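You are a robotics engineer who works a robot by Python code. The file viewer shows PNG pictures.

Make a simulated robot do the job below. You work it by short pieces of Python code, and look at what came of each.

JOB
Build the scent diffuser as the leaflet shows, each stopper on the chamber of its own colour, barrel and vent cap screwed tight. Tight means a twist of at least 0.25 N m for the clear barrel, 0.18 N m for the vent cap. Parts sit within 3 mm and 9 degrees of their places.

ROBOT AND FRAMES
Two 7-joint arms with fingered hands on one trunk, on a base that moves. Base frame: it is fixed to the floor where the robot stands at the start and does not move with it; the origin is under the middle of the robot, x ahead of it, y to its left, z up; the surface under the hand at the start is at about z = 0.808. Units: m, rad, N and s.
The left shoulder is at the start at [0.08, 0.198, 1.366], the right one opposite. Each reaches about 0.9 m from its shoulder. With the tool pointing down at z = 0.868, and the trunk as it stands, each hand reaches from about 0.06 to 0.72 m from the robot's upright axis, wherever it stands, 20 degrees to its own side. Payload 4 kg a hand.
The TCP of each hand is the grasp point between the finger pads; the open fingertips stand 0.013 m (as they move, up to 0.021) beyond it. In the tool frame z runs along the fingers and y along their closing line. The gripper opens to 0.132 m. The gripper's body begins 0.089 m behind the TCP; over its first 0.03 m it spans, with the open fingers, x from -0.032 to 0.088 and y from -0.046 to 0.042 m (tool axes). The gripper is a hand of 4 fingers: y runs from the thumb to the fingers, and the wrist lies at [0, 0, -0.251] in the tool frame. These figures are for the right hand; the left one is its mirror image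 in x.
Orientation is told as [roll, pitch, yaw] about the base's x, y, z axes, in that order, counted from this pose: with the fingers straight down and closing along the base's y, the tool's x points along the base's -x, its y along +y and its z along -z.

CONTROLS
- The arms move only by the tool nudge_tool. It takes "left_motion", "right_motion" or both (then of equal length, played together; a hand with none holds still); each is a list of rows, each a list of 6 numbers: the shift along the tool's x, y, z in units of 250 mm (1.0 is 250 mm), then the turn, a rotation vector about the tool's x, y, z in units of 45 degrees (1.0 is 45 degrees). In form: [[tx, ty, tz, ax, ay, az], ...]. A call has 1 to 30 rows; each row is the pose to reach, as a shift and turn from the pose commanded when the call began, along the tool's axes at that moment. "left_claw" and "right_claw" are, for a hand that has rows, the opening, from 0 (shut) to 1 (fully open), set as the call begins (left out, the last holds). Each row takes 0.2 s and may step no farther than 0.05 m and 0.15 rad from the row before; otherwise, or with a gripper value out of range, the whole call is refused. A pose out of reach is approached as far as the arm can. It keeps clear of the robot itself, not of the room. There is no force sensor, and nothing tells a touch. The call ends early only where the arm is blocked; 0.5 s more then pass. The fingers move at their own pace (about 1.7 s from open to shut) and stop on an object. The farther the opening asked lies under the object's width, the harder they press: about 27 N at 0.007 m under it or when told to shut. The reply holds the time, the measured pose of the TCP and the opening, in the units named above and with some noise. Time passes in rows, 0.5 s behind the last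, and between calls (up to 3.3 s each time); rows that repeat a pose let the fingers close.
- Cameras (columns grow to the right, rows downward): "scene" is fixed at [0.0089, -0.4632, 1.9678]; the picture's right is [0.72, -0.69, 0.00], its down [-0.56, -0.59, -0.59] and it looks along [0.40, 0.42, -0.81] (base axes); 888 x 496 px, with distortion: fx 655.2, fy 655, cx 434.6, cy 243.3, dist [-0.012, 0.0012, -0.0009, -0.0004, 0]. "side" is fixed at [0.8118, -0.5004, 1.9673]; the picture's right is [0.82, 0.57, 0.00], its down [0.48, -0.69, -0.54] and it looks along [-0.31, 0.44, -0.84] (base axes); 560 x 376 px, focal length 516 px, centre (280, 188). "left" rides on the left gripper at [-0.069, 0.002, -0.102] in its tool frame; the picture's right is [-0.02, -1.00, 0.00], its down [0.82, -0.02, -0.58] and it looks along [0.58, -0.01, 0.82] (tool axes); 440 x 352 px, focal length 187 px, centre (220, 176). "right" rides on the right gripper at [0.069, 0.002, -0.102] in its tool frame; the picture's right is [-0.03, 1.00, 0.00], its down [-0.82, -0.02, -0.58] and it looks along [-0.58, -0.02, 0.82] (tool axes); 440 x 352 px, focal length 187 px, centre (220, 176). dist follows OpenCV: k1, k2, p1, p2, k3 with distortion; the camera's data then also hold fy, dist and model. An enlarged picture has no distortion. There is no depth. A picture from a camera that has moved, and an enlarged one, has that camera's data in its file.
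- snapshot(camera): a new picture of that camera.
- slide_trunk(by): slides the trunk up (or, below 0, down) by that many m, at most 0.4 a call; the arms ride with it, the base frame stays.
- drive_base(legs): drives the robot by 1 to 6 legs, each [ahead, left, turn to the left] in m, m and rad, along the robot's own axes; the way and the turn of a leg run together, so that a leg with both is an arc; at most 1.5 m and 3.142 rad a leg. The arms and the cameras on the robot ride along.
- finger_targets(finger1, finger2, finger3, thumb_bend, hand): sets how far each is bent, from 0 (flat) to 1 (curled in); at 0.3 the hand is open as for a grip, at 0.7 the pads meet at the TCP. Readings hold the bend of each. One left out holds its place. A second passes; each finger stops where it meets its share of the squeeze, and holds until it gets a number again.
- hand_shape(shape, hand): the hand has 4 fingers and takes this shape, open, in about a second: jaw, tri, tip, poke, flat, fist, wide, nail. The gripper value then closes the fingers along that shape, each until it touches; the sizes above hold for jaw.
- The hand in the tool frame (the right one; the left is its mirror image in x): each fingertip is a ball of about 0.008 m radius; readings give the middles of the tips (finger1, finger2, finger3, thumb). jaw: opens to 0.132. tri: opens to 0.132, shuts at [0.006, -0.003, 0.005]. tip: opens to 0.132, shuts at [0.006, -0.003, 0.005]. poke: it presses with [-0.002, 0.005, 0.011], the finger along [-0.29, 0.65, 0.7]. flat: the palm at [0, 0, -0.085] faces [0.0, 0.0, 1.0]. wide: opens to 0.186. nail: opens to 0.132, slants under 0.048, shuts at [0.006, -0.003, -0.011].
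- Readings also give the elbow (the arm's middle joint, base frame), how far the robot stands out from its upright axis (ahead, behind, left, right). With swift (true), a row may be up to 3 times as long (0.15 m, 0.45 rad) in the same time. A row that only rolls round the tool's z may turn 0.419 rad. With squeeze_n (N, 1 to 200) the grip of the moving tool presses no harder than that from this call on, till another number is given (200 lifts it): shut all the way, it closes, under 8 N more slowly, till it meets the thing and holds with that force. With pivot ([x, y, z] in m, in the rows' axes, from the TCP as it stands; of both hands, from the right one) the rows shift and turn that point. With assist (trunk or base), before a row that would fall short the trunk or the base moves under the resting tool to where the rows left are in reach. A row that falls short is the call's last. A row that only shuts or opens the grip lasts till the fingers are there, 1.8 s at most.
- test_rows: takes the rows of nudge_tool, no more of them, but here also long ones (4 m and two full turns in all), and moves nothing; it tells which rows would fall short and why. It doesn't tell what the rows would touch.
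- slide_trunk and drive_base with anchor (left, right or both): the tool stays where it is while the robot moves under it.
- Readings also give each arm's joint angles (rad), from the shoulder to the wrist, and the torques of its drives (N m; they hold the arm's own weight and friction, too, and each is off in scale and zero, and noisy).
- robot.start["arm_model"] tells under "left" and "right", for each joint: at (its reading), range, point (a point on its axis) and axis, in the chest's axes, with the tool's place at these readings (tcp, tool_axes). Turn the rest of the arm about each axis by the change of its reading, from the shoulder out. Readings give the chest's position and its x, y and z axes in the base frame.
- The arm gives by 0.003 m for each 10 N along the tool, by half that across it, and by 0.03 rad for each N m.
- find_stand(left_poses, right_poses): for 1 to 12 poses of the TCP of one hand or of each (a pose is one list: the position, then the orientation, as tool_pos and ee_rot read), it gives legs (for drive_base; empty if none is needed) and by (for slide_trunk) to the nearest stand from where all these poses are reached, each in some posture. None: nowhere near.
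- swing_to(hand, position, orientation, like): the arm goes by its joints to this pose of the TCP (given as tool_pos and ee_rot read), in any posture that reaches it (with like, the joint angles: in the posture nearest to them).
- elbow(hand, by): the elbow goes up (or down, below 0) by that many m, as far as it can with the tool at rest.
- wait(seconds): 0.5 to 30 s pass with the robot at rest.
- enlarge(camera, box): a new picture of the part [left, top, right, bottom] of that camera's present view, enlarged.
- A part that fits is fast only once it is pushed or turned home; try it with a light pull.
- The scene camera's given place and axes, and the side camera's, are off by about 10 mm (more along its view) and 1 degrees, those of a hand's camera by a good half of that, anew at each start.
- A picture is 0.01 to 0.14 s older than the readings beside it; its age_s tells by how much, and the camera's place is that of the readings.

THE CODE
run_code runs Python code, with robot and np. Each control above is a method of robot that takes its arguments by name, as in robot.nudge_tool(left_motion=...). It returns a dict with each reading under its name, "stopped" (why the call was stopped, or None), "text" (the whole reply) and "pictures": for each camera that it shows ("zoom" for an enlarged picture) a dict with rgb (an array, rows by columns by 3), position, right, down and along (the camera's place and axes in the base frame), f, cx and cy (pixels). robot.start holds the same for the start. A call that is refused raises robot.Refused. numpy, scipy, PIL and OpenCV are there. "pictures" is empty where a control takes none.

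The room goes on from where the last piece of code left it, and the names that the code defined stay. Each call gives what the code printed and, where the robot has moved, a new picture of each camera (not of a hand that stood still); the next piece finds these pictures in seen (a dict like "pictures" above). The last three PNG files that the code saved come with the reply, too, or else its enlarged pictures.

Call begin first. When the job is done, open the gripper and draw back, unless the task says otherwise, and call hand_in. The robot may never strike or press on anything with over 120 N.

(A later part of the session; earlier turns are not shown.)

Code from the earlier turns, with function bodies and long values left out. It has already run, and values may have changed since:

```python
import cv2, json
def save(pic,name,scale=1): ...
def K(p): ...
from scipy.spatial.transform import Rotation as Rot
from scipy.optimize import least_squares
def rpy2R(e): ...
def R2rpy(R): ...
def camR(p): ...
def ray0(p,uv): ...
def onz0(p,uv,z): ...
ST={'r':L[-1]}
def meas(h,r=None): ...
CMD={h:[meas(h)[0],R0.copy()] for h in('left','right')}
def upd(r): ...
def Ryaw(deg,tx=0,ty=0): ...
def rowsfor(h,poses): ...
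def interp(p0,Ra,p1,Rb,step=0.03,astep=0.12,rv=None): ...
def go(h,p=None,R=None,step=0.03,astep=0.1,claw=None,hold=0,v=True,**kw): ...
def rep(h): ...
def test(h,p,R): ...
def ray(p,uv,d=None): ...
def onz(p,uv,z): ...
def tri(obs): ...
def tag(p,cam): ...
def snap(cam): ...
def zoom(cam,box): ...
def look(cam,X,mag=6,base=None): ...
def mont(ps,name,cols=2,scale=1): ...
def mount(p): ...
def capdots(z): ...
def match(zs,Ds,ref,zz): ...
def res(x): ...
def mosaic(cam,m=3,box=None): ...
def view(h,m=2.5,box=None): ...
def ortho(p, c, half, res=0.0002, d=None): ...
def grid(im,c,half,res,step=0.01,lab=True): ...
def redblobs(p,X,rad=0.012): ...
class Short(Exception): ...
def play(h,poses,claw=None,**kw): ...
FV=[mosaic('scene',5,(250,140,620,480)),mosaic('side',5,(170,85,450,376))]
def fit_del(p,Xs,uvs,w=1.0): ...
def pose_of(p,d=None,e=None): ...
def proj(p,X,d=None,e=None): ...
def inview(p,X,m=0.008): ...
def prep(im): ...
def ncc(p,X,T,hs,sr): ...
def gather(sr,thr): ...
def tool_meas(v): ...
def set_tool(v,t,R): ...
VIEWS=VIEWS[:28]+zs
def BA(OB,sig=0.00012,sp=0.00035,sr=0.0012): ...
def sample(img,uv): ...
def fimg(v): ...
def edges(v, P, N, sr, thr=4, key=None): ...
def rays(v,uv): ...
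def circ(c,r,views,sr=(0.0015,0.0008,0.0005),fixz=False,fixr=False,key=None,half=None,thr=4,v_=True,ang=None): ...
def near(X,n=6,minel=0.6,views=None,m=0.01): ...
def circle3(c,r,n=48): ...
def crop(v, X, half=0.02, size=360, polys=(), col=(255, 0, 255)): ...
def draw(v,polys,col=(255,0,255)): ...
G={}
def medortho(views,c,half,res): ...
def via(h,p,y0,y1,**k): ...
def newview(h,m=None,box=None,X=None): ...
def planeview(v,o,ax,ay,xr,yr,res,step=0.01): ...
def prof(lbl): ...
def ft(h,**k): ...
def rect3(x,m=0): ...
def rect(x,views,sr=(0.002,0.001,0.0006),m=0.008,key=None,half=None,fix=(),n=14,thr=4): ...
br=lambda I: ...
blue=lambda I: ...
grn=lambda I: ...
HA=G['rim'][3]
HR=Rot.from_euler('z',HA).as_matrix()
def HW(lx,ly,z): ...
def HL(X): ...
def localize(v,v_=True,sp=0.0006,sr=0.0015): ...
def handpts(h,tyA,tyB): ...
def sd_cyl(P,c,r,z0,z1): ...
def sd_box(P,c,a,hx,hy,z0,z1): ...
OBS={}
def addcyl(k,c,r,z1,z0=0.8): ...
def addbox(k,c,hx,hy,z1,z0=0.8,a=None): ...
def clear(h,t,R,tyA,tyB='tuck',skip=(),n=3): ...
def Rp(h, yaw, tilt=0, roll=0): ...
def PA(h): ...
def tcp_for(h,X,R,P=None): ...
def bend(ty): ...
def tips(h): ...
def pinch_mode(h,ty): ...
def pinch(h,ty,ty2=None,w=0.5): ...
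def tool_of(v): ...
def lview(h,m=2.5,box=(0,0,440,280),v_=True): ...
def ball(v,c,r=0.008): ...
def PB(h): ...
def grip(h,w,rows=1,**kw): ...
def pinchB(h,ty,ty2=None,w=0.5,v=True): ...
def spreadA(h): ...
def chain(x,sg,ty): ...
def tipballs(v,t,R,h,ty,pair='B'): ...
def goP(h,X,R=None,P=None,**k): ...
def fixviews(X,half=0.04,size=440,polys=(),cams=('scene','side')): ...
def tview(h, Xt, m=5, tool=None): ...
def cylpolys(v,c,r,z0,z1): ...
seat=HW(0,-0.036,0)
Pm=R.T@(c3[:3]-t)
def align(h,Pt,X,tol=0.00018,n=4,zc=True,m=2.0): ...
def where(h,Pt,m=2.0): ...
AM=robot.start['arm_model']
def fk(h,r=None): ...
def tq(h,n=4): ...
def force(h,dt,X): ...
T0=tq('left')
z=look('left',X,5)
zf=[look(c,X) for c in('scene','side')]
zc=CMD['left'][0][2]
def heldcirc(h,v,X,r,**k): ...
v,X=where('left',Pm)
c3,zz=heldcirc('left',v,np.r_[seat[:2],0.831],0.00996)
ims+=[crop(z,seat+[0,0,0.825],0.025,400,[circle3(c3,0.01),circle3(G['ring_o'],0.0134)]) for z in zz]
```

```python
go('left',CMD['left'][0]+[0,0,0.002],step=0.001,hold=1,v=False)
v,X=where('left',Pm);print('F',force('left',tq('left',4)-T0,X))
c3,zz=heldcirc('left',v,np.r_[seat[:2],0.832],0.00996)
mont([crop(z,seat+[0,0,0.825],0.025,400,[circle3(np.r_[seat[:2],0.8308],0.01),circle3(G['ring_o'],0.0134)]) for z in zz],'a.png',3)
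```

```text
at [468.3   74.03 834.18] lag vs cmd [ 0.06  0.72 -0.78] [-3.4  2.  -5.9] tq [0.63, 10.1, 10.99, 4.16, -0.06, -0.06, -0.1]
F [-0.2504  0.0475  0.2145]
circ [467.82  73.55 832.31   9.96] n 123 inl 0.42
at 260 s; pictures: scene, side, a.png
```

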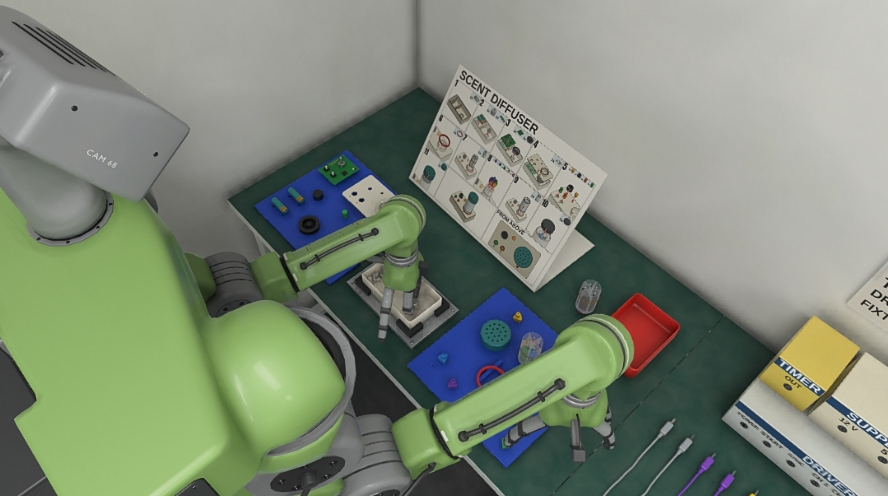

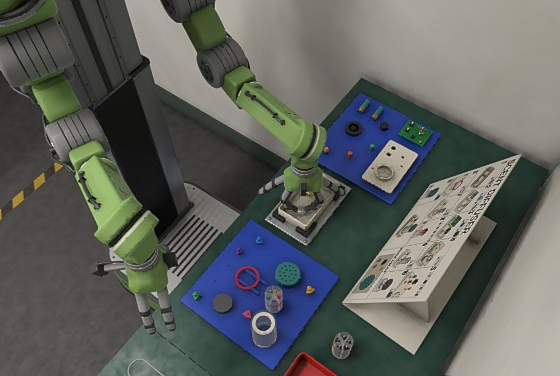

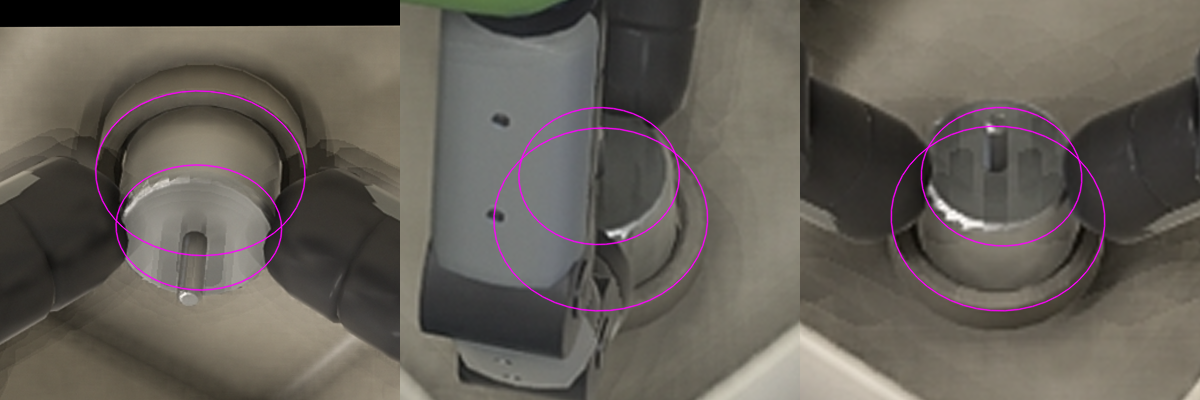

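```python
go('left',CMD['left'][0]+[0,-0.0003,-0.0037],step=0.001,hold=1,v=False)
v,X=where('left',Pm)
pinchB('left',0.0198,w=0.5)
go('left',CMD['left'][0]+[0,0,0.008],step=0.002,v=False)
go('left',CMD['left'][0]+[0,0,0.05],step=0.01,hold=1)
v=lview('left');c3,zz=heldcirc('left',v,np.r_[seat[:2],0.8308],0.00996)
mont([crop(z,seat+[0,0,0.825],0.025,400,[circle3(np.r_[seat[:2],0.8308],0.01),circle3(G['ring_o'],0.0134)]) for z in zz],'a.png',3)
addcyl('motor',seat,0.01,0.8312);addcyl('shaft',seat,0.0015,0.841)
```

```text
at [468.77  73.56 831.43] lag vs cmd [0.52 0.53 0.19] [-3.   2.7 -5.4] tq [0.73, 9.19, 10.01, 3.78, 0.08, 0.21, -0.12]
tips [[-18.6, 103.5, -13.2], [17.6, 21.5, 6.5], [18.4, -21.3, 5.4], [-18.5, -101.3, -10.6]] [0.0, 0.62, 0.62, 0.18]
left p [0.459  0.0872 0.8924] err mm [ 0.3 -0.7  1.5] rot err mrad [-1. -3. -3.] w 0.1896 q [-0.28 -0.27  0.94  1.17  0.86 -2.32 -1.41]
loc [-0.14  0.49 -0.88 -0.78 -0.75  0.25] n 106 med 0.049
tool by vision - cmd [-1.31 -0.32  0.51] [-0.2 -3.  -2. ]
circ [468.9   73.34 829.99   9.96] n 159 inl 0.51
at 266 s; pictures: scene, left, side, a.png
```

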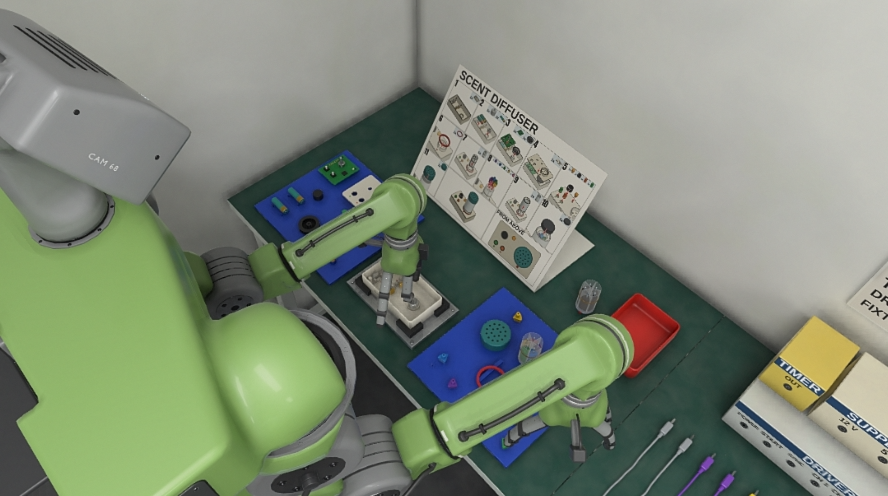

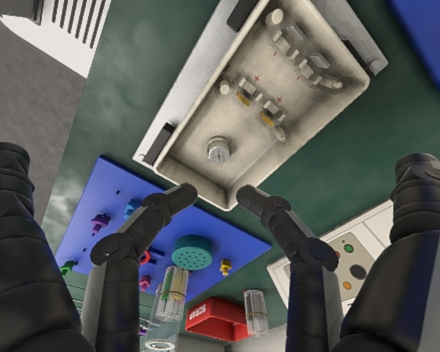

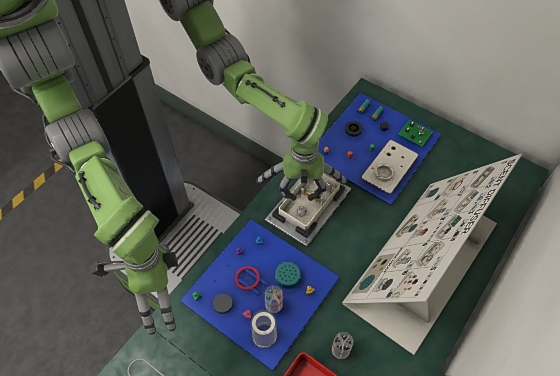

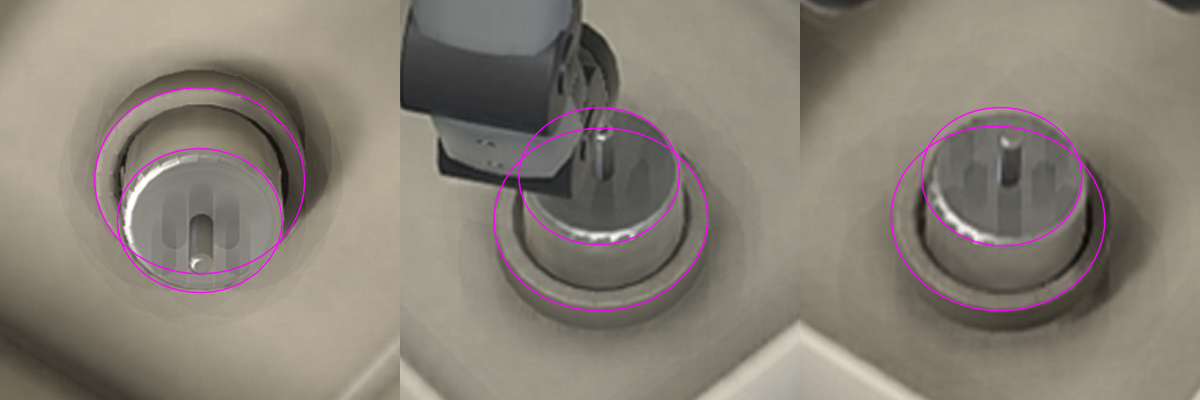

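```python
upd(robot.hand_shape(shape='jaw',hand='left'))
go('left',[0.46,0.2,0.93],Ryaw(-180));go('left',[0.48,0.40,0.92],Ryaw(-180),hold=1)
BV=[lview('left',3)]
go('left',[0.445,0.45,0.90],Ryaw(-90),hold=1);BV.append(lview('left',3))
go('left',[0.56,0.45,0.90],Ryaw(-90),hold=1);BV.append(lview('left',3))
def sd_hcyl(P,c,r,hl):
    L=(P-c)@HR;a=np.hypot(L[:,0],L[:,2])-r;b=np.abs(L[:,1])-hl
    return np.hypot(np.maximum(a,0),np.maximum(b,0))+np.minimum(np.maximum(a,b),0)
YB=-90+np.degrees(HA)
def minh(bx,roll,up,ty=0.016,dy=0,tilt=0):
    R=Rp('left',YB,tilt,roll)
    for h in np.arange(0,0.03,0.0005):
        X=HW(bx,0.0425+dy,0.8253+h)-R[:,2]*up
        c=clear('left',X-R@PB('left'),R,'wide',ty,n=1)[0]
        if c[0]>0.3: return round(h*1e3,1),c[1]
for up in(0,0.003):
    print('first',up,[(r,minh(-0.0135,r,up)) for r in(-30,-25,-20,0,20,25,30)])
OBS['inbat1']=lambda P:sd_hcyl(P,HW(-0.0135,0.0425,0.8253),0.00725,0.025)
for up in(0,0.003):
    print('second',up,[(r,minh(0.0135,r,up)) for r in(-20,-15,-10,-5,0,10,15)])
del OBS['inbat1']
mont([crop(v,[0.445,0.478,0.818],0.045,520) for v in BV],'a.png',3)
```

```text
left p [0.4606 0.2005 0.9302] err mm [0.6 0.5 0.2] rot err mrad [-0.  1.  1.] w 0.1308 q [ 0.01 -0.42  1.22  1.08  0.91 -2.4  -0.67]
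left p [0.4808 0.4022 0.921 ] err mm [0.8 2.2 1. ] rot err mrad [ 1. -0. -2.] w 0.1308 q [ 0.47 -0.06  0.98  0.93  0.87 -2.34 -1.18]
loc [-0.05 -0.93  0.41 -0.32  0.24 -0.55] n 57 med 0.068
tool by vision - cmd [0.48 1.41 1.17] [ 0.6 -0.4 -2.2]
left p [0.4455 0.4517 0.9015] err mm [0.5 1.7 1.5] rot err mrad [ 4. -1. -1.] w 0.1308 q [ 0.6  -0.15  1.16  0.73  0.74 -2.14  0.14]
loc [ 0.81  0.21  0.56  0.2  -0.71 -0.01] n 49 med 0.067
tool by vision - cmd [-0.    0.45  0.24] [ 3.3  1.  -1. ]
left p [0.5603 0.4512 0.8993] err mm [ 0.3  1.2 -0.7] rot err mrad [ 4.  1. -1.] w 0.1308 q [ 0.48  0.4   0.77  0.44  0.64 -1.97  0.16]
loc [ 0.12  0.56  2.17  0.12  0.01 -1.06] n 55 med 0.066
tool by vision - cmd [-0.29 -0.02  0.12] [ 2.8  1.9 -2.7]
first 0 [(-30, None), (-25, None), (-20, None), (0, (np.float64(23.0), 'wall-x')), (20, (np.float64(11.0), 'wall-x')), (25, (np.float64(16.0), 'wall+x')), (30, (np.float64(21.0), 'wall+x'))]
first 0.003 [(-30, None), (-25, None), (-20, (np.float64(29.0), 'wall-x')), (0, (np.float64(20.0), 'wall-x')), (20, (np.float64(9.0), 'wall+x')), (25, (np.float64(14.5), 'wall+x')), (30, (np.float64(20.0), 'wall+x'))]
second 0 [(-20, (np.float64(18.0), 'inbat1')), (-15, (np.float64(16.0), 'inbat1')), (-10, (np.float64(18.0), 'wall+x')), (-5, (np.float64(20.5), 'wall+x')), (0, (np.float64(23.0), 'wall+x')), (10, (np.float64(27.0), 'wall+x')), (15, (np.float64(29.5), 'wall+x'))]
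second 0.003 [(-20, (np.float64(15.5), 'inbat1')), (-15, (np.float64(13.5), 'inbat1')), (-10, (np.float64(14.0), 'wall+x')), (-5, (np.float64(17.0), 'wall+x')), (0, (np.float64(20.0), 'wall+x')), (10, (np.float64(24.5), 'wall+x')), (15, (np.float64(27.0), 'wall+x'))]
at 277 s; pictures: scene, left, side, a.png
```

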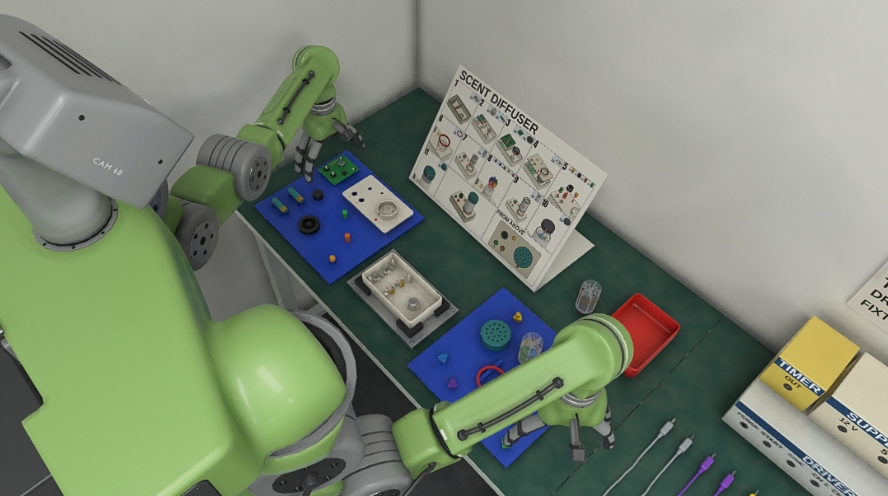

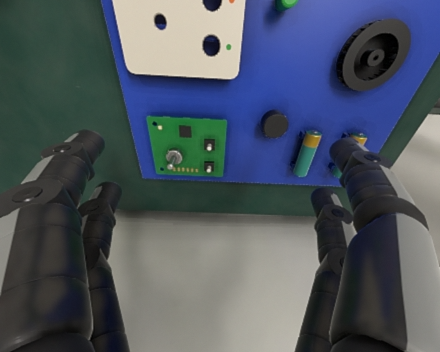

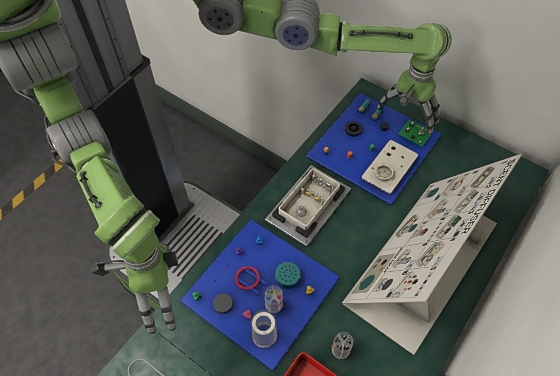

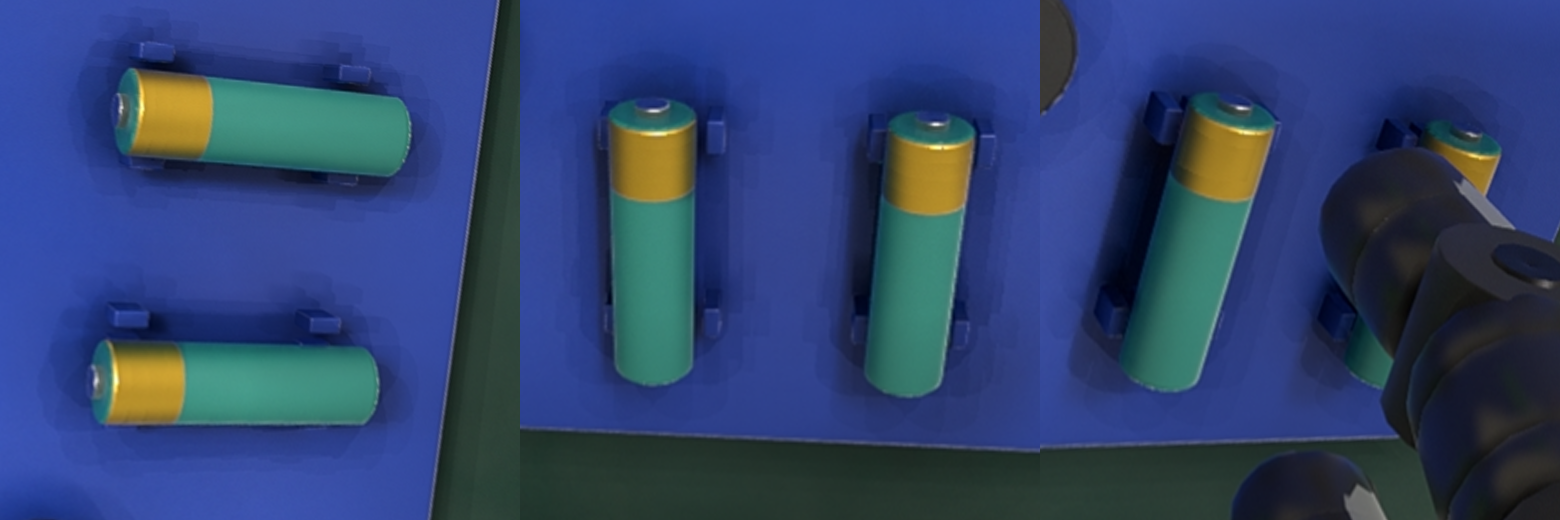

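```python
def fitmodel(model,x0,views,free=None,sr=(0.0015,0.0008,0.0005),thr=4,prior=None,v_=True,scale=0.1):
    x=np.array(x0,float);free=list(range(len(x))) if free is None else list(free)
    for s_ in sr:
        C=[]
        for v in views:
            P,N,T,m=model(x,v);uv,ok=edges(v,P,N,s_,thr);ok&=m
            if 'mask' in v:
                u=np.clip(proj(v,P).astype(int),0,[v['rgb'].shape[1]-1,v['rgb'].shape[0]-1]);ok&=~v['mask'][u[:,1],u[:,0]]
            o,d=rays(v,uv);C.append((v,ok,o,d))
        def f(q):
            y=x.copy();y[free]=q;out=[]
            for v,ok,o,d in C:
                P,N,T,m=model(y,v);nn=np.cross(d[ok],T[ok]);nn/=np.linalg.norm(nn,axis=1)[:,None]+1e-12
                out.append(((P[ok]-o)*nn).sum(1)*1e3)
            if prior is not None: out.append(((y-np.array(x0))/np.array(prior))[free]*0.1)
            return np.concatenate(out)
        s=least_squares(f,x[free],x_scale=1e-3,loss='cauchy',f_scale=scale);x[free]=s.x
    if v_:print('fit',np.round(x*1e3,2),'n',[int(c[1].sum()) for c in C],'inl',np.round(np.mean(np.abs(s.fun)<0.15),2))
    return x
def frame(a):
    a=a/np.linalg.norm(a);u=np.cross(a,[0,0,1.]) if abs(a[2])<0.9 else np.cross([0,1.,0],a);u/=np.linalg.norm(u);return u,np.cross(a,u),a
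def m_sil(c,a,r,s0,s1,o,n=12):
    w=o-c;w=w-a*(w@a);d=np.linalg.norm(w);w/=d;u=np.cross(a,w);cb=min(r/d,1);sb=np.sqrt(1-cb*cb);s=np.linspace(s0,s1,n)[:,None];L=[]
    for sg in(1,-1):
        N=cb*w+sg*sb*u;L.append((c+r*N+s*a,np.tile(N,(n,1)),np.tile(a,(n,1)),np.ones(n,bool)))
    return L
def m_circ(c,a,r,o,vis='all',n=36):
    u,w,a=frame(a);th=(np.arange(n)+.5)[:,None]*2*np.pi/n;Nr=np.cos(th)*u+np.sin(th)*w;P=c+r*Nr;T=np.cross(a,Nr);e=o-P;e/=np.linalg.norm(e,axis=1)[:,None]
    f=(Nr*e).sum(1);N=np.cross(T,e);N/=np.linalg.norm(N,axis=1)[:,None]
    return [(P,N,T,{'all':f>-2,'near':f>0.1,'far':f<-0.05}[vis])]
def cat(L): return tuple(np.concatenate([l[i] for l in L]) for i in range(4))
def bat_axis(x): return Rot.from_euler('xz',[x[4],x[3]]).apply([0,1.,0])
def m_bat(x,v):
    # x: centre, yaw, pitch, radius, half length, band ; axis points from + end to - end
    o,_=pose_of(v);c=x[:3];a=bat_axis(x);r,hl=x[5],x[6]
    L=m_sil(c,a,r,-hl+0.002,hl-0.002,o,16)+m_circ(c+x[7]*a,a,r,o,'near')
    for sg in(1,-1):
        facing=(o-c-sg*hl*a)@a*sg>0;L+=m_circ(c+sg*(hl-0.0002)*a,a,r-0.0002,o,'far' if facing else 'near')
    return cat(L)
def mpolys(model,x,v):
    P,N,T,m=model(x,v);return [np.array([p-0.0004*t,p+0.0004*t]) for p,t in zip(P[m],T[m])]
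BAT=[]
for c in ([0.4222,0.4785,0.818],[0.4675,0.4775,0.818]):
    x=fitmodel(m_bat,np.r_[c,HA,0,0.00725,0.0245,-0.012],BV[:2]+[VIEWS[18],VIEWS[19]]+FV,sr=(0.003,0.0015,0.0008,0.0005));BAT.append(x)
G['pcb']=rect([0.5906,0.474,0.818,-0.0187,0.038,0.033],[BV[2],VIEWS[15],VIEWS[20]]+FV,key=grn,m=0.004,thr=2,fix=(2,))
mont([draw(crop(v,[0.445,0.478,0.818],0.045,440),mpolys(m_bat,BAT[0],v)+mpolys(m_bat,BAT[1],v)) for v in BV[:2]+FV],'a.png',4)
```

```text
fit [421.7  475.94 819.48 -20.09  -5.32   7.02  24.22 -11.76] n [78, 77, 53, 81, 81, 76] inl 0.71
code38:24: RuntimeWarning: invalid value encountered in sqrt
  w=o-c;w=w-a*(w@a);d=np.linalg.norm(w);w/=d;u=np.cross(a,w);cb=min(r/d,1);sb=np.sqrt(1-cb*cb);s=np.linspace(s0,s1,n)[:,None];L=[]
fit [466.74 475.05 819.57 -21.54  -4.03   7.05  24.2  -11.74] n [80, 81, 82, 77, 76, 76] inl 0.68
rect [590.67 473.88 818.   -18.16  38.21  33.36] deg -1.04 n 258 inl 0.49
at 277 s; pictures: a.png
```

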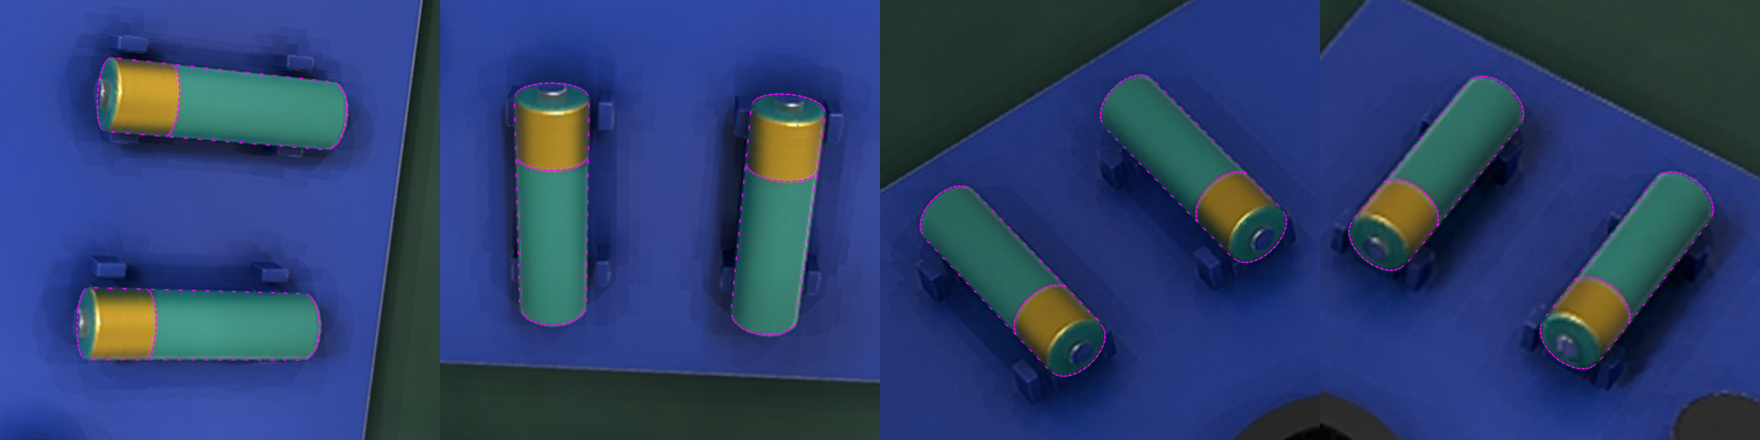

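```python
def hortho(views,z,xr,yr,res=0.0001,step=0.005):
    # housing-local view: columns = local y, rows = local x
    ims=[planeview(v,HW(0,0,z),HR[:,1],HR[:,0],yr,xr,res,0).astype(np.float32) for v in views]
    for im in ims: im[im.sum(2)==0]=np.nan
    fake={'rgb':np.nan_to_num(np.nanmedian(ims,0)).astype(np.uint8)};im=fake['rgb'];ov=im.copy()
    for x in np.arange(np.ceil(yr[0]/step)*step,yr[1],step): u=int(round((x-yr[0])/res-.5));cv2.line(ov,(u,0),(u,im.shape[0]),(0,255,255),1);cv2.putText(im,'%d'%round(x*1e3),(u+1,10),0,.35,(255,255,255),1,cv2.LINE_AA)
    for x in np.arange(np.ceil(xr[0]/step)*step,xr[1],step): u=int(round((x-xr[0])/res-.5));cv2.line(ov,(0,u),(im.shape[1],u),(0,255,255),1);cv2.putText(im,'%d'%round(x*1e3),(1,u-2),0,.35,(255,255,255),1,cv2.LINE_AA)
    return cv2.addWeighted(im,.75,ov,.25,0)
HV2=[VIEWS[i] for i in (2,3,4,7,8,22,23,25,27)]
mont([hortho(HV2,z,(-0.027,0.027),(0.008,0.078),0.00012) for z in (0.818,0.8255,0.831)],'a.png',3)
addbox('bat1',BAT[0],0.007,0.025,0.8265);addbox('bat2',BAT[1],0.007,0.025,0.8265)
go('left',[0.43,0.45,0.90],Ryaw(-90))
grip('left',0.025);spreadA('left');pinchB('left',0.0195)
R=Rp('left',YB);Xp=BAT[0][:3]+[0,0,0.0028];print(clear('left',Xp-R@PB('left'),R,'wide',0.0195,skip=['bat1']))
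goP('left',Xp+[0,0,0.04],R);goP('left',Xp+[0,0,0.018],step=0.01,hold=1)
v,t,R=align('left',PB('left'),Xp+[0,0,0.018],tol=0.0004,n=2)
go('left',CMD['left'][0]+[0,0,-0.018],step=0.005,hold=1)
v,X=where('left',PB('left'));t,R=tool_of(v);print((X-Xp)*1e3)
mont([crop(v,Xp,0.04,440,tipballs(v,t,R,'left',0.0195)+mpolys(m_bat,BAT[0],v))]+fixviews(Xp),'b.png',3)
```

```text
left p [0.4307 0.4505 0.9012] err mm [0.7 0.5 1.2] rot err mrad [ 4. -1. -1.] w 0.1308 q [ 0.62 -0.22  1.22  0.75  0.75 -2.16  0.13]
tips [[-18.3, 16.8, 4.6], [18.5, 16.5, 4.0], [17.5, -16.9, 3.8], [-18.9, -18.9, 5.0]] w 0.024
tips [[-17.3, 104.0, -13.3], [18.0, 20.1, 5.0], [17.2, -19.6, 6.0], [-18.8, -101.8, -12.1]] [0.01, 0.63, 0.63, 0.21]
[(1.6, 'bat2'), (5.3, 'matL'), (9.7, 'knob')]
left p [0.4219 0.4588 0.8683] err mm [0.5 0.9 1. ] rot err mrad [2. 3. 5.] w 0.19 q [ 0.65 -0.2   1.12  0.75  0.69 -2.06  0.03]
left p [0.4215 0.4593 0.8461] err mm [0.1 1.4 0.8] rot err mrad [2. 3. 5.] w 0.19 q [ 0.65 -0.18  1.06  0.74  0.65 -1.99 -0.01]
 align [-0.07 -0.9   0.15] rot [1.7 4.5 2. ]
 align [-0.13 -0.59 -0.06] rot [2.3 3.5 3. ]
left p [0.4231 0.4587 0.8282] err mm [1.8 1.6 0.8] rot err mrad [2. 3. 5.] w 0.19 q [ 0.65 -0.16  1.    0.73  0.62 -1.93 -0.04]
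 at [422.44 475.74 822.86] lag vs cmd [0.88 0.61 0.42] [1.2 4.2 3.5] tq [0.38, 11.29, 11.93, 3.87, -0.13, 0.04, -0.09]
[ 0.7353 -0.1947  0.5747]
at 291 s; pictures: scene, left, side, a.png, b.png
```

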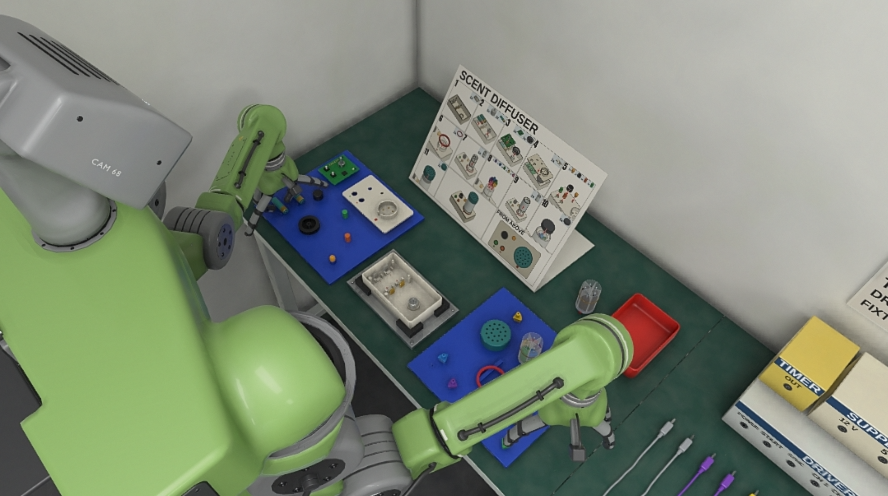

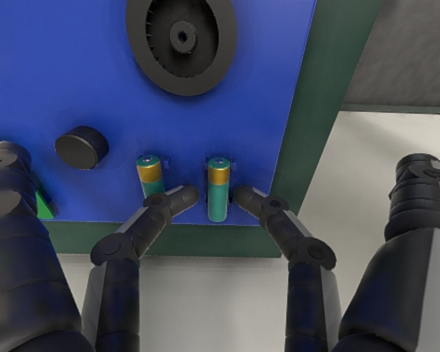

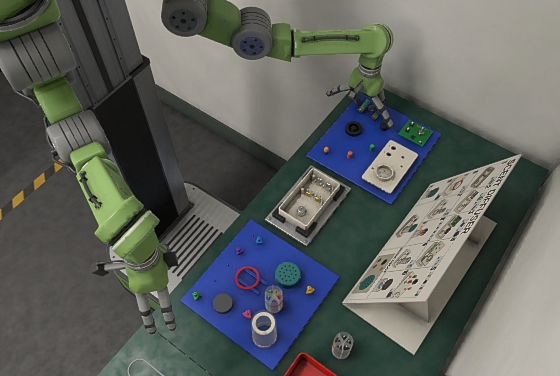

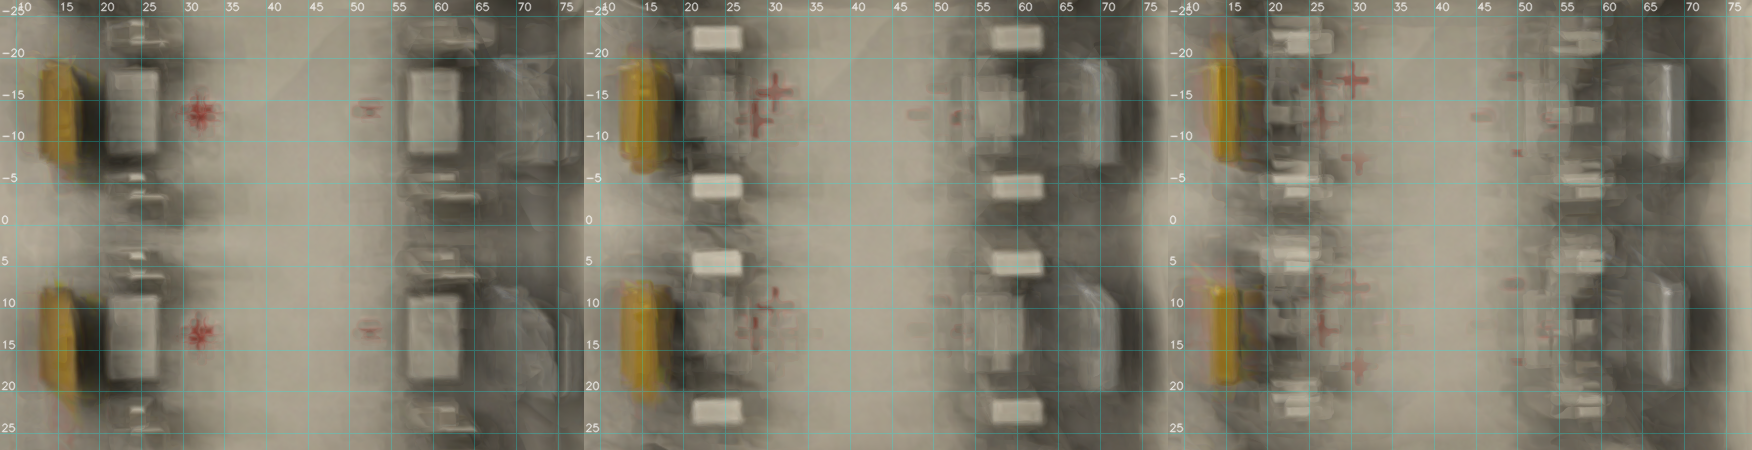

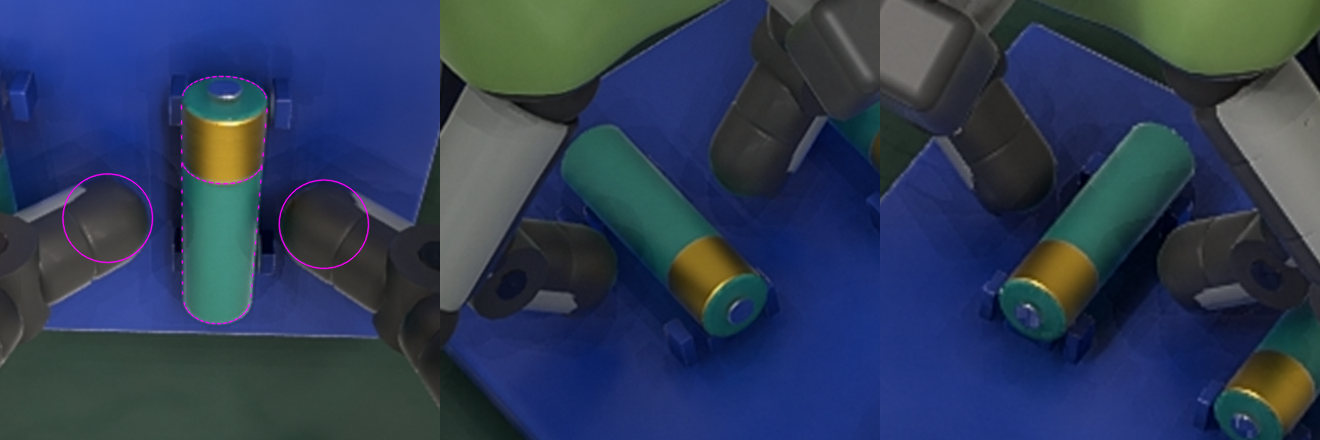

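```python
go('left',CMD['left'][0]+[-0.0006,0,-0.0008],hold=1,v=False)
pinchB('left',0.0118,w=1.0)
go('left',CMD['left'][0]+[0,0,0.03],step=0.006,hold=1)
def allviews(h,X,mag=4,m=2.0,cams=('scene','side')):
    v=lview(h,m,v_=False);T=tool_of(v);z=look(h,X,mag);tool_meas(z);set_tool(z,*T)
    return v,T,[z]+[look(c,X) for c in cams]
xb=BAT[0].copy();xb[2]+=0.03
v,(t,R),zz=allviews('left',xb[:3])
xb=fitmodel(m_bat,xb,zz,free=range(5),sr=(0.003,0.0015,0.0008,0.0005))
Pb=R.T@(xb[:3]-t);Ab=R.T@bat_axis(xb);print(Pb,Ab)
mont([draw(crop(z,xb[:3],0.04,440),mpolys(m_bat,xb,z)) for z in zz],'a.png',3)
```

```text
tips [[-17.3, 104.0, -13.3], [18.8, 13.0, 6.9], [17.6, -12.9, 5.5], [-18.7, -102.6, -13.0]] [0.01, 0.67, 0.67, 0.23]
left p [0.4209 0.457  0.8572] err mm [ 0.2 -0.1  0.6] rot err mrad [4. 3. 5.] w 0.1907 q [ 0.65 -0.19  1.07  0.78  0.68 -2.04  0.02]
fit [421.5  475.77 849.54 -17.76   2.61   7.02  24.22 -11.76] n [73, 72, 74] inl 0.62
[ 0.0188 -0.      0.0078] [1.     0.0023 0.0011]
at 295 s; pictures: scene, left, side, a.png
```

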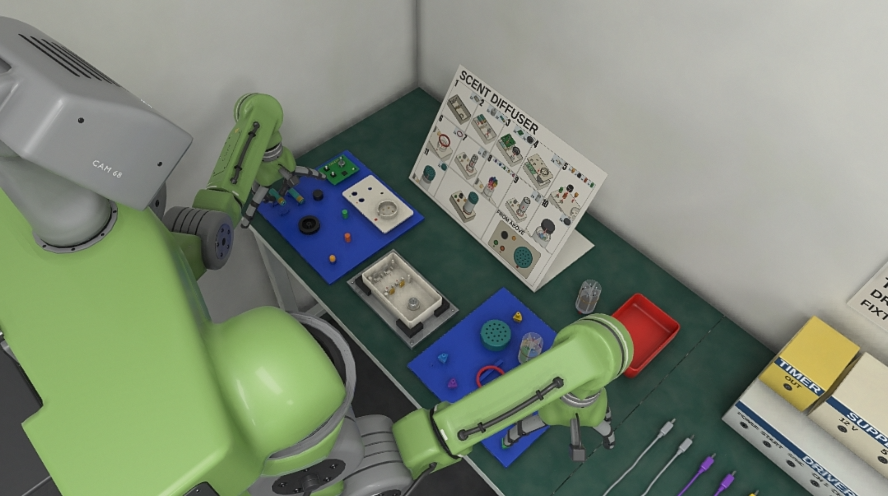

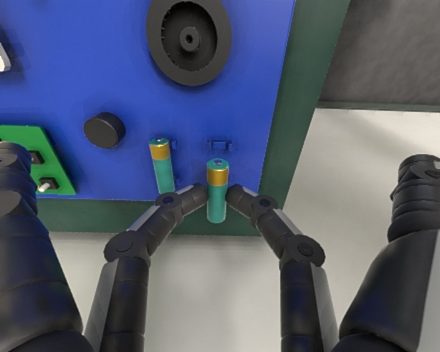

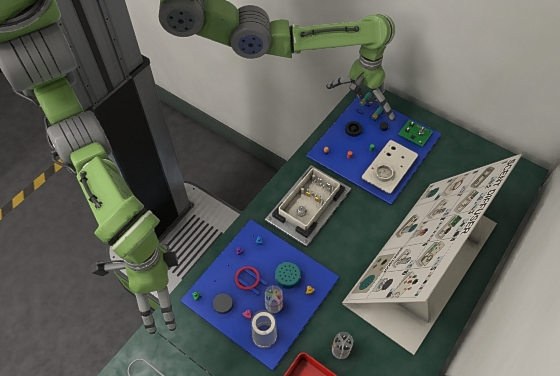

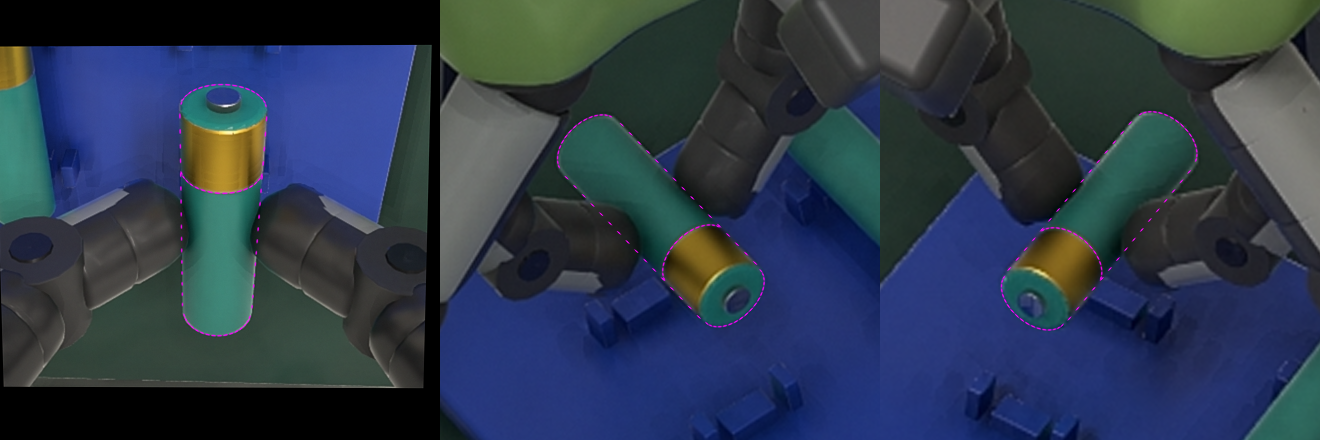

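```python
del OBS['bat1']
def minh2(bx,roll,Pb,ty=0.016,mg=0.8):
    R=Rp('left',YB,0,roll)
    for h in np.arange(0,0.03,0.0005):
        c=clear('left',HW(bx,0.04275,0.825+h)-R@Pb,R,'wide',ty,n=2)
        if c[0][0]>mg: return round(h*1e3,1),c
for r in (17,18,19,20,21): print(r,minh2(-0.0135,r,Pb))
Rb=Rp('left',YB,0,19.5);tb=HW(-0.0135,0.04275,0)
go('left',CMD['left'][0]+[0,0,0.05])
goP('left',tb+[0,0,0.90],Rp('left',YB),Pb)
print(test('left',tb+[0,0,0.835]-Rb@Pb,Rb)[:100])
goP('left',tb+[0,0,0.885],Rb,Pb)
goP('left',tb+[0,0,0.852],Rb,Pb,step=0.008,hold=1)
def batmeas(show=True):
    global Pb,Ab
    X=CMD['left'][0]+CMD['left'][1]@Pb
    v,(t,R),zz=allviews('left',X);a=R@Ab
    x=fitmodel(m_bat,np.r_[t+R@Pb,np.arctan2(-a[0],a[1]),np.arcsin(a[2]),BAT[0][5:]],zz,free=range(5),v_=False)
    print('local',np.round(HL(x)*1e3,2),'yaw',np.round(np.degrees(x[3]-HA),2),'pitch',np.round(np.degrees(x[4]),2),'dPb',np.round((R.T@(x[:3]-t)-Pb)*1e3,2),'lag',np.round((t-CMD['left'][0])*1e3,2))
    Pb=R.T@(x[:3]-t);Ab=R.T@bat_axis(x)
    if show: mont([draw(crop(z,x[:3],0.055,480),mpolys(m_bat,x,z)) for z in [v]+zz[1:]],'a.png',3)
    return x,t,R
x,t,R=batmeas()
```

```text
17 (np.float64(10.5), [(0.9, 'wall-x'), (3.5, 'wall+x')])
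18 (np.float64(10.0), [(1.1, 'wall-x'), (2.4, 'wall+x')])
19 (np.float64(9.0), [(1.0, 'wall+x'), (1.0, 'wall-x')])
20 (np.float64(10.0), [(0.9, 'wall+x'), (1.9, 'wall-x')])
21 (np.float64(11.5), [(1.1, 'wall+x'), (3.0, 'wall-x')])
left p [0.4208 0.4578 0.9079] err mm [0.1 0.7 1.3] rot err mrad [4. 1. 5.] w 0.1907 q [ 0.65 -0.24  1.23  0.77  0.77 -2.2   0.11]
left p [0.455  0.1327 0.9078] err mm [-0.7 -0.6 -0. ] rot err mrad [8. 5. 3.] w 0.1907 q [-0.17 -0.52  1.47  0.79  0.75 -2.16  0.91]
every row is in reach
left fingertips at the last pose, as now bent (base frame): [[0.56, 0.114, 0.8
left p [0.4589 0.1348 0.8921] err mm [ 0.5  1.5 -0.3] rot err mrad [ 1. -5.  5.] w 0.1907 q [-0.14 -0.07  1.32  0.3   0.95 -2.4   1.04]
left p [0.4597 0.1342 0.8582] err mm [ 1.3  0.9 -1.2] rot err mrad [ 2. -3.  3.] w 0.1907 q [-0.14 -0.03  1.19  0.33  0.88 -2.3   0.97]
local [-13.85  42.5  852.04] yaw 0.27 pitch -0.9 dPb [-0.61  0.16 -0.39] lag [-0.61  0.38 -0.26]
at 301 s; pictures: scene, left, side, a.png
```

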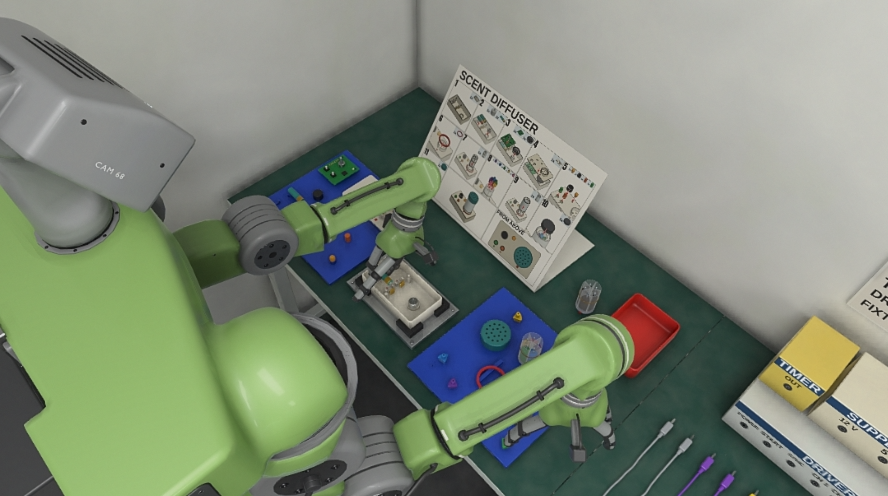

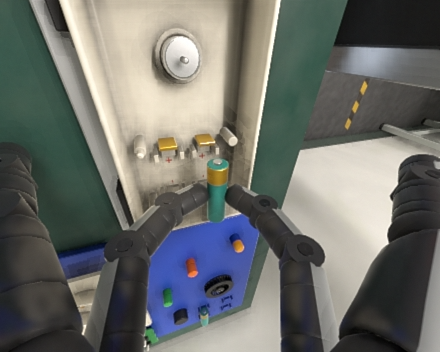

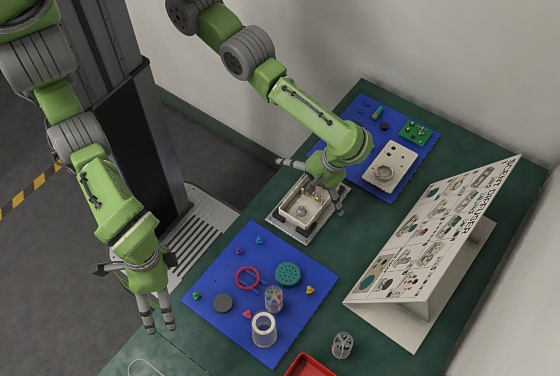

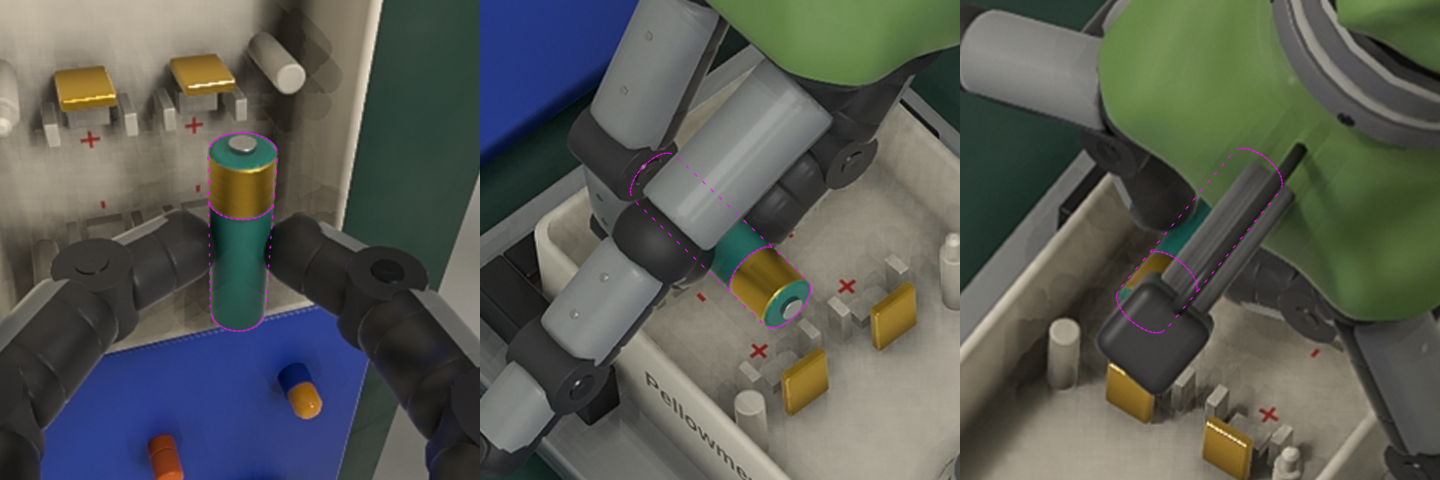

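```python
def dlocal(h,x,target):
    d=np.array(target)-x[:3];go(h,CMD[h][0]+d,step=0.003,hold=1,v=False)
dlocal('left',x,tb+[0,0,0.841]);x,t,R=batmeas(False)
T0=tq('left',3)
dlocal('left',x,tb+[0,0,0.8375]);x,t,R=batmeas(False);print(force('left',tq('left',3)-T0,x))
dlocal('left',x,tb+[0,0,0.8345]);x,t,R=batmeas();print(force('left',tq('left',3)-T0,x),clear('left',t,R,'wide',0.016))
```

```text
local [-14.26  41.99 841.1 ] yaw 0.11 pitch -0.6 dPb [ 0.31 -0.01  0.02] lag [-1.35 -0.69 -0.18]
local [-13.11  42.91 837.33] yaw 0.2 pitch -0.69 dPb [-0.09 -0.   -0.09] lag [-0.97 -0.43 -0.39]
[ 0.4939  0.1408 -0.2066]
local [-12.98  43.48 833.82] yaw 0.24 pitch 0.51 dPb [0.24 0.09 0.48] lag [-0.37  0.05 -0.59]
[ 0.2098  0.3335 -0.4493] [(0.5, 'wall+x'), (1.3, 'wall-x'), (7.8, 'clip0.01350.0605-0.009')]
at 307 s; pictures: scene, left, side, a.png
```

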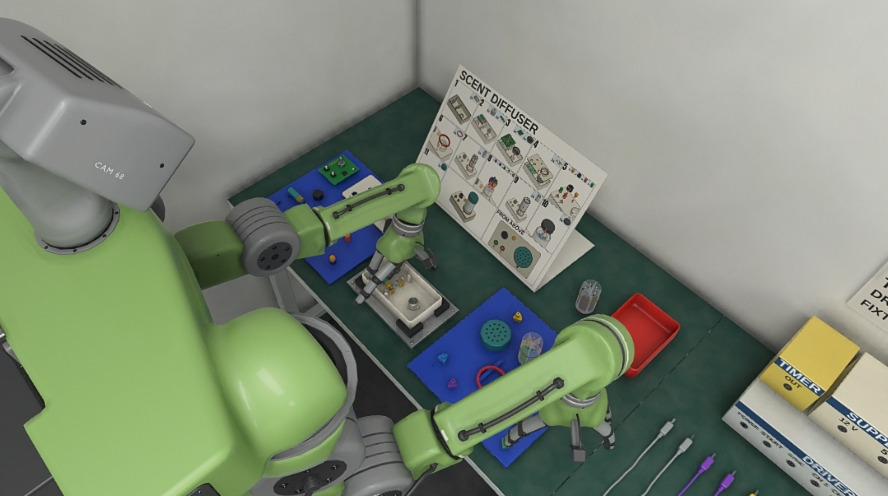

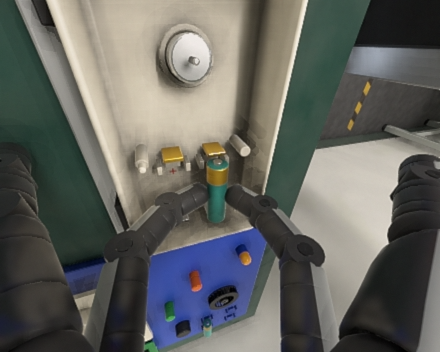

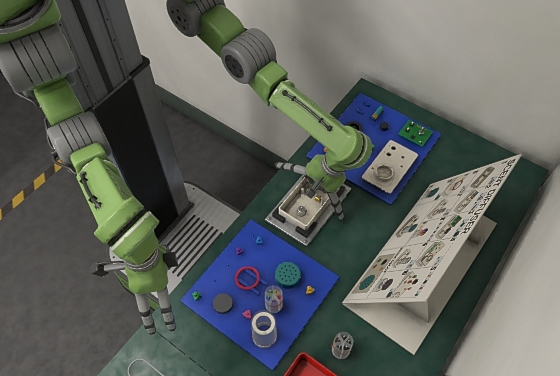

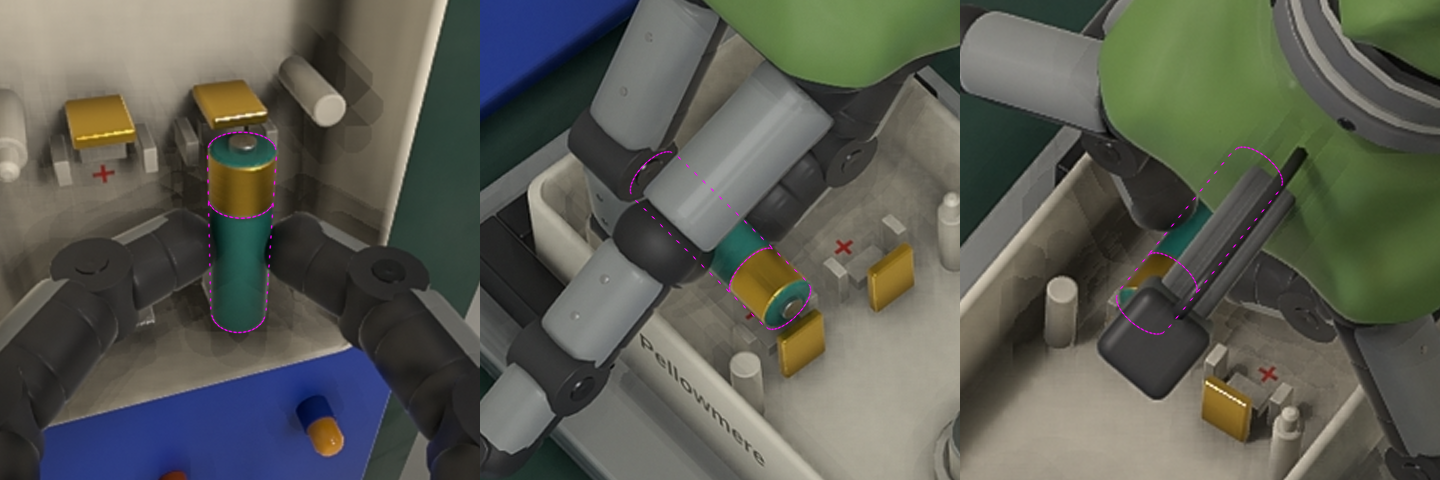

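```python
go('left',CMD['left'][0]+HR@np.array([-0.0004,-0.0004,0]),hold=1,v=False);x,t,R=batmeas(False)
pinchB('left',0.0152,w=0.8)
v=lview('left',2,v_=False);ims=[crop(v,tb+[0,0,0.825],0.05,440)]
go('left',CMD['left'][0]+[0.003,0,0.012],step=0.004,v=False);go('left',CMD['left'][0]+[0,0,0.04],step=0.01,v=False)
go('left',[0.47,0.16,0.92],Rp('left',YB),hold=1)
v,T,zz=allviews('left',tb+[0,0,0.825])
x=fitmodel(m_bat,np.r_[tb+[0,0,0.825],HA,0,BAT[0][5:]],zz,free=range(5));print(HL(x)*1e3)
mont(ims+[draw(crop(z,x[:3],0.04,440),mpolys(m_bat,x,z)) for z in zz],'a.png',4)
```

```text
local [-13.4   43.08 834.23] yaw 0.36 pitch 0.03 dPb [0.08 0.02 0.07] lag [-0.39 -0.04 -0.11]
tips [[-17.3, 104.0, -13.3], [17.7, 15.2, 6.0], [17.9, -16.2, 4.6], [-18.9, -102.1, -12.2]] [0.01, 0.65, 0.65, 0.22]
left p [0.4705 0.1619 0.9196] err mm [ 0.5  1.9 -0.4] rot err mrad [ 2.  4. -3.] w 0.19 q [-0.1  -0.47  1.48  0.75  0.78 -2.2   0.85]
fit [455.37 150.8  830.02 -28.24  30.46   7.02  24.22 -11.76] n [51, 36, 46] inl 0.54
[-14.2004  41.4493 830.0193]
at 319 s; pictures: scene, left, side, a.png
```

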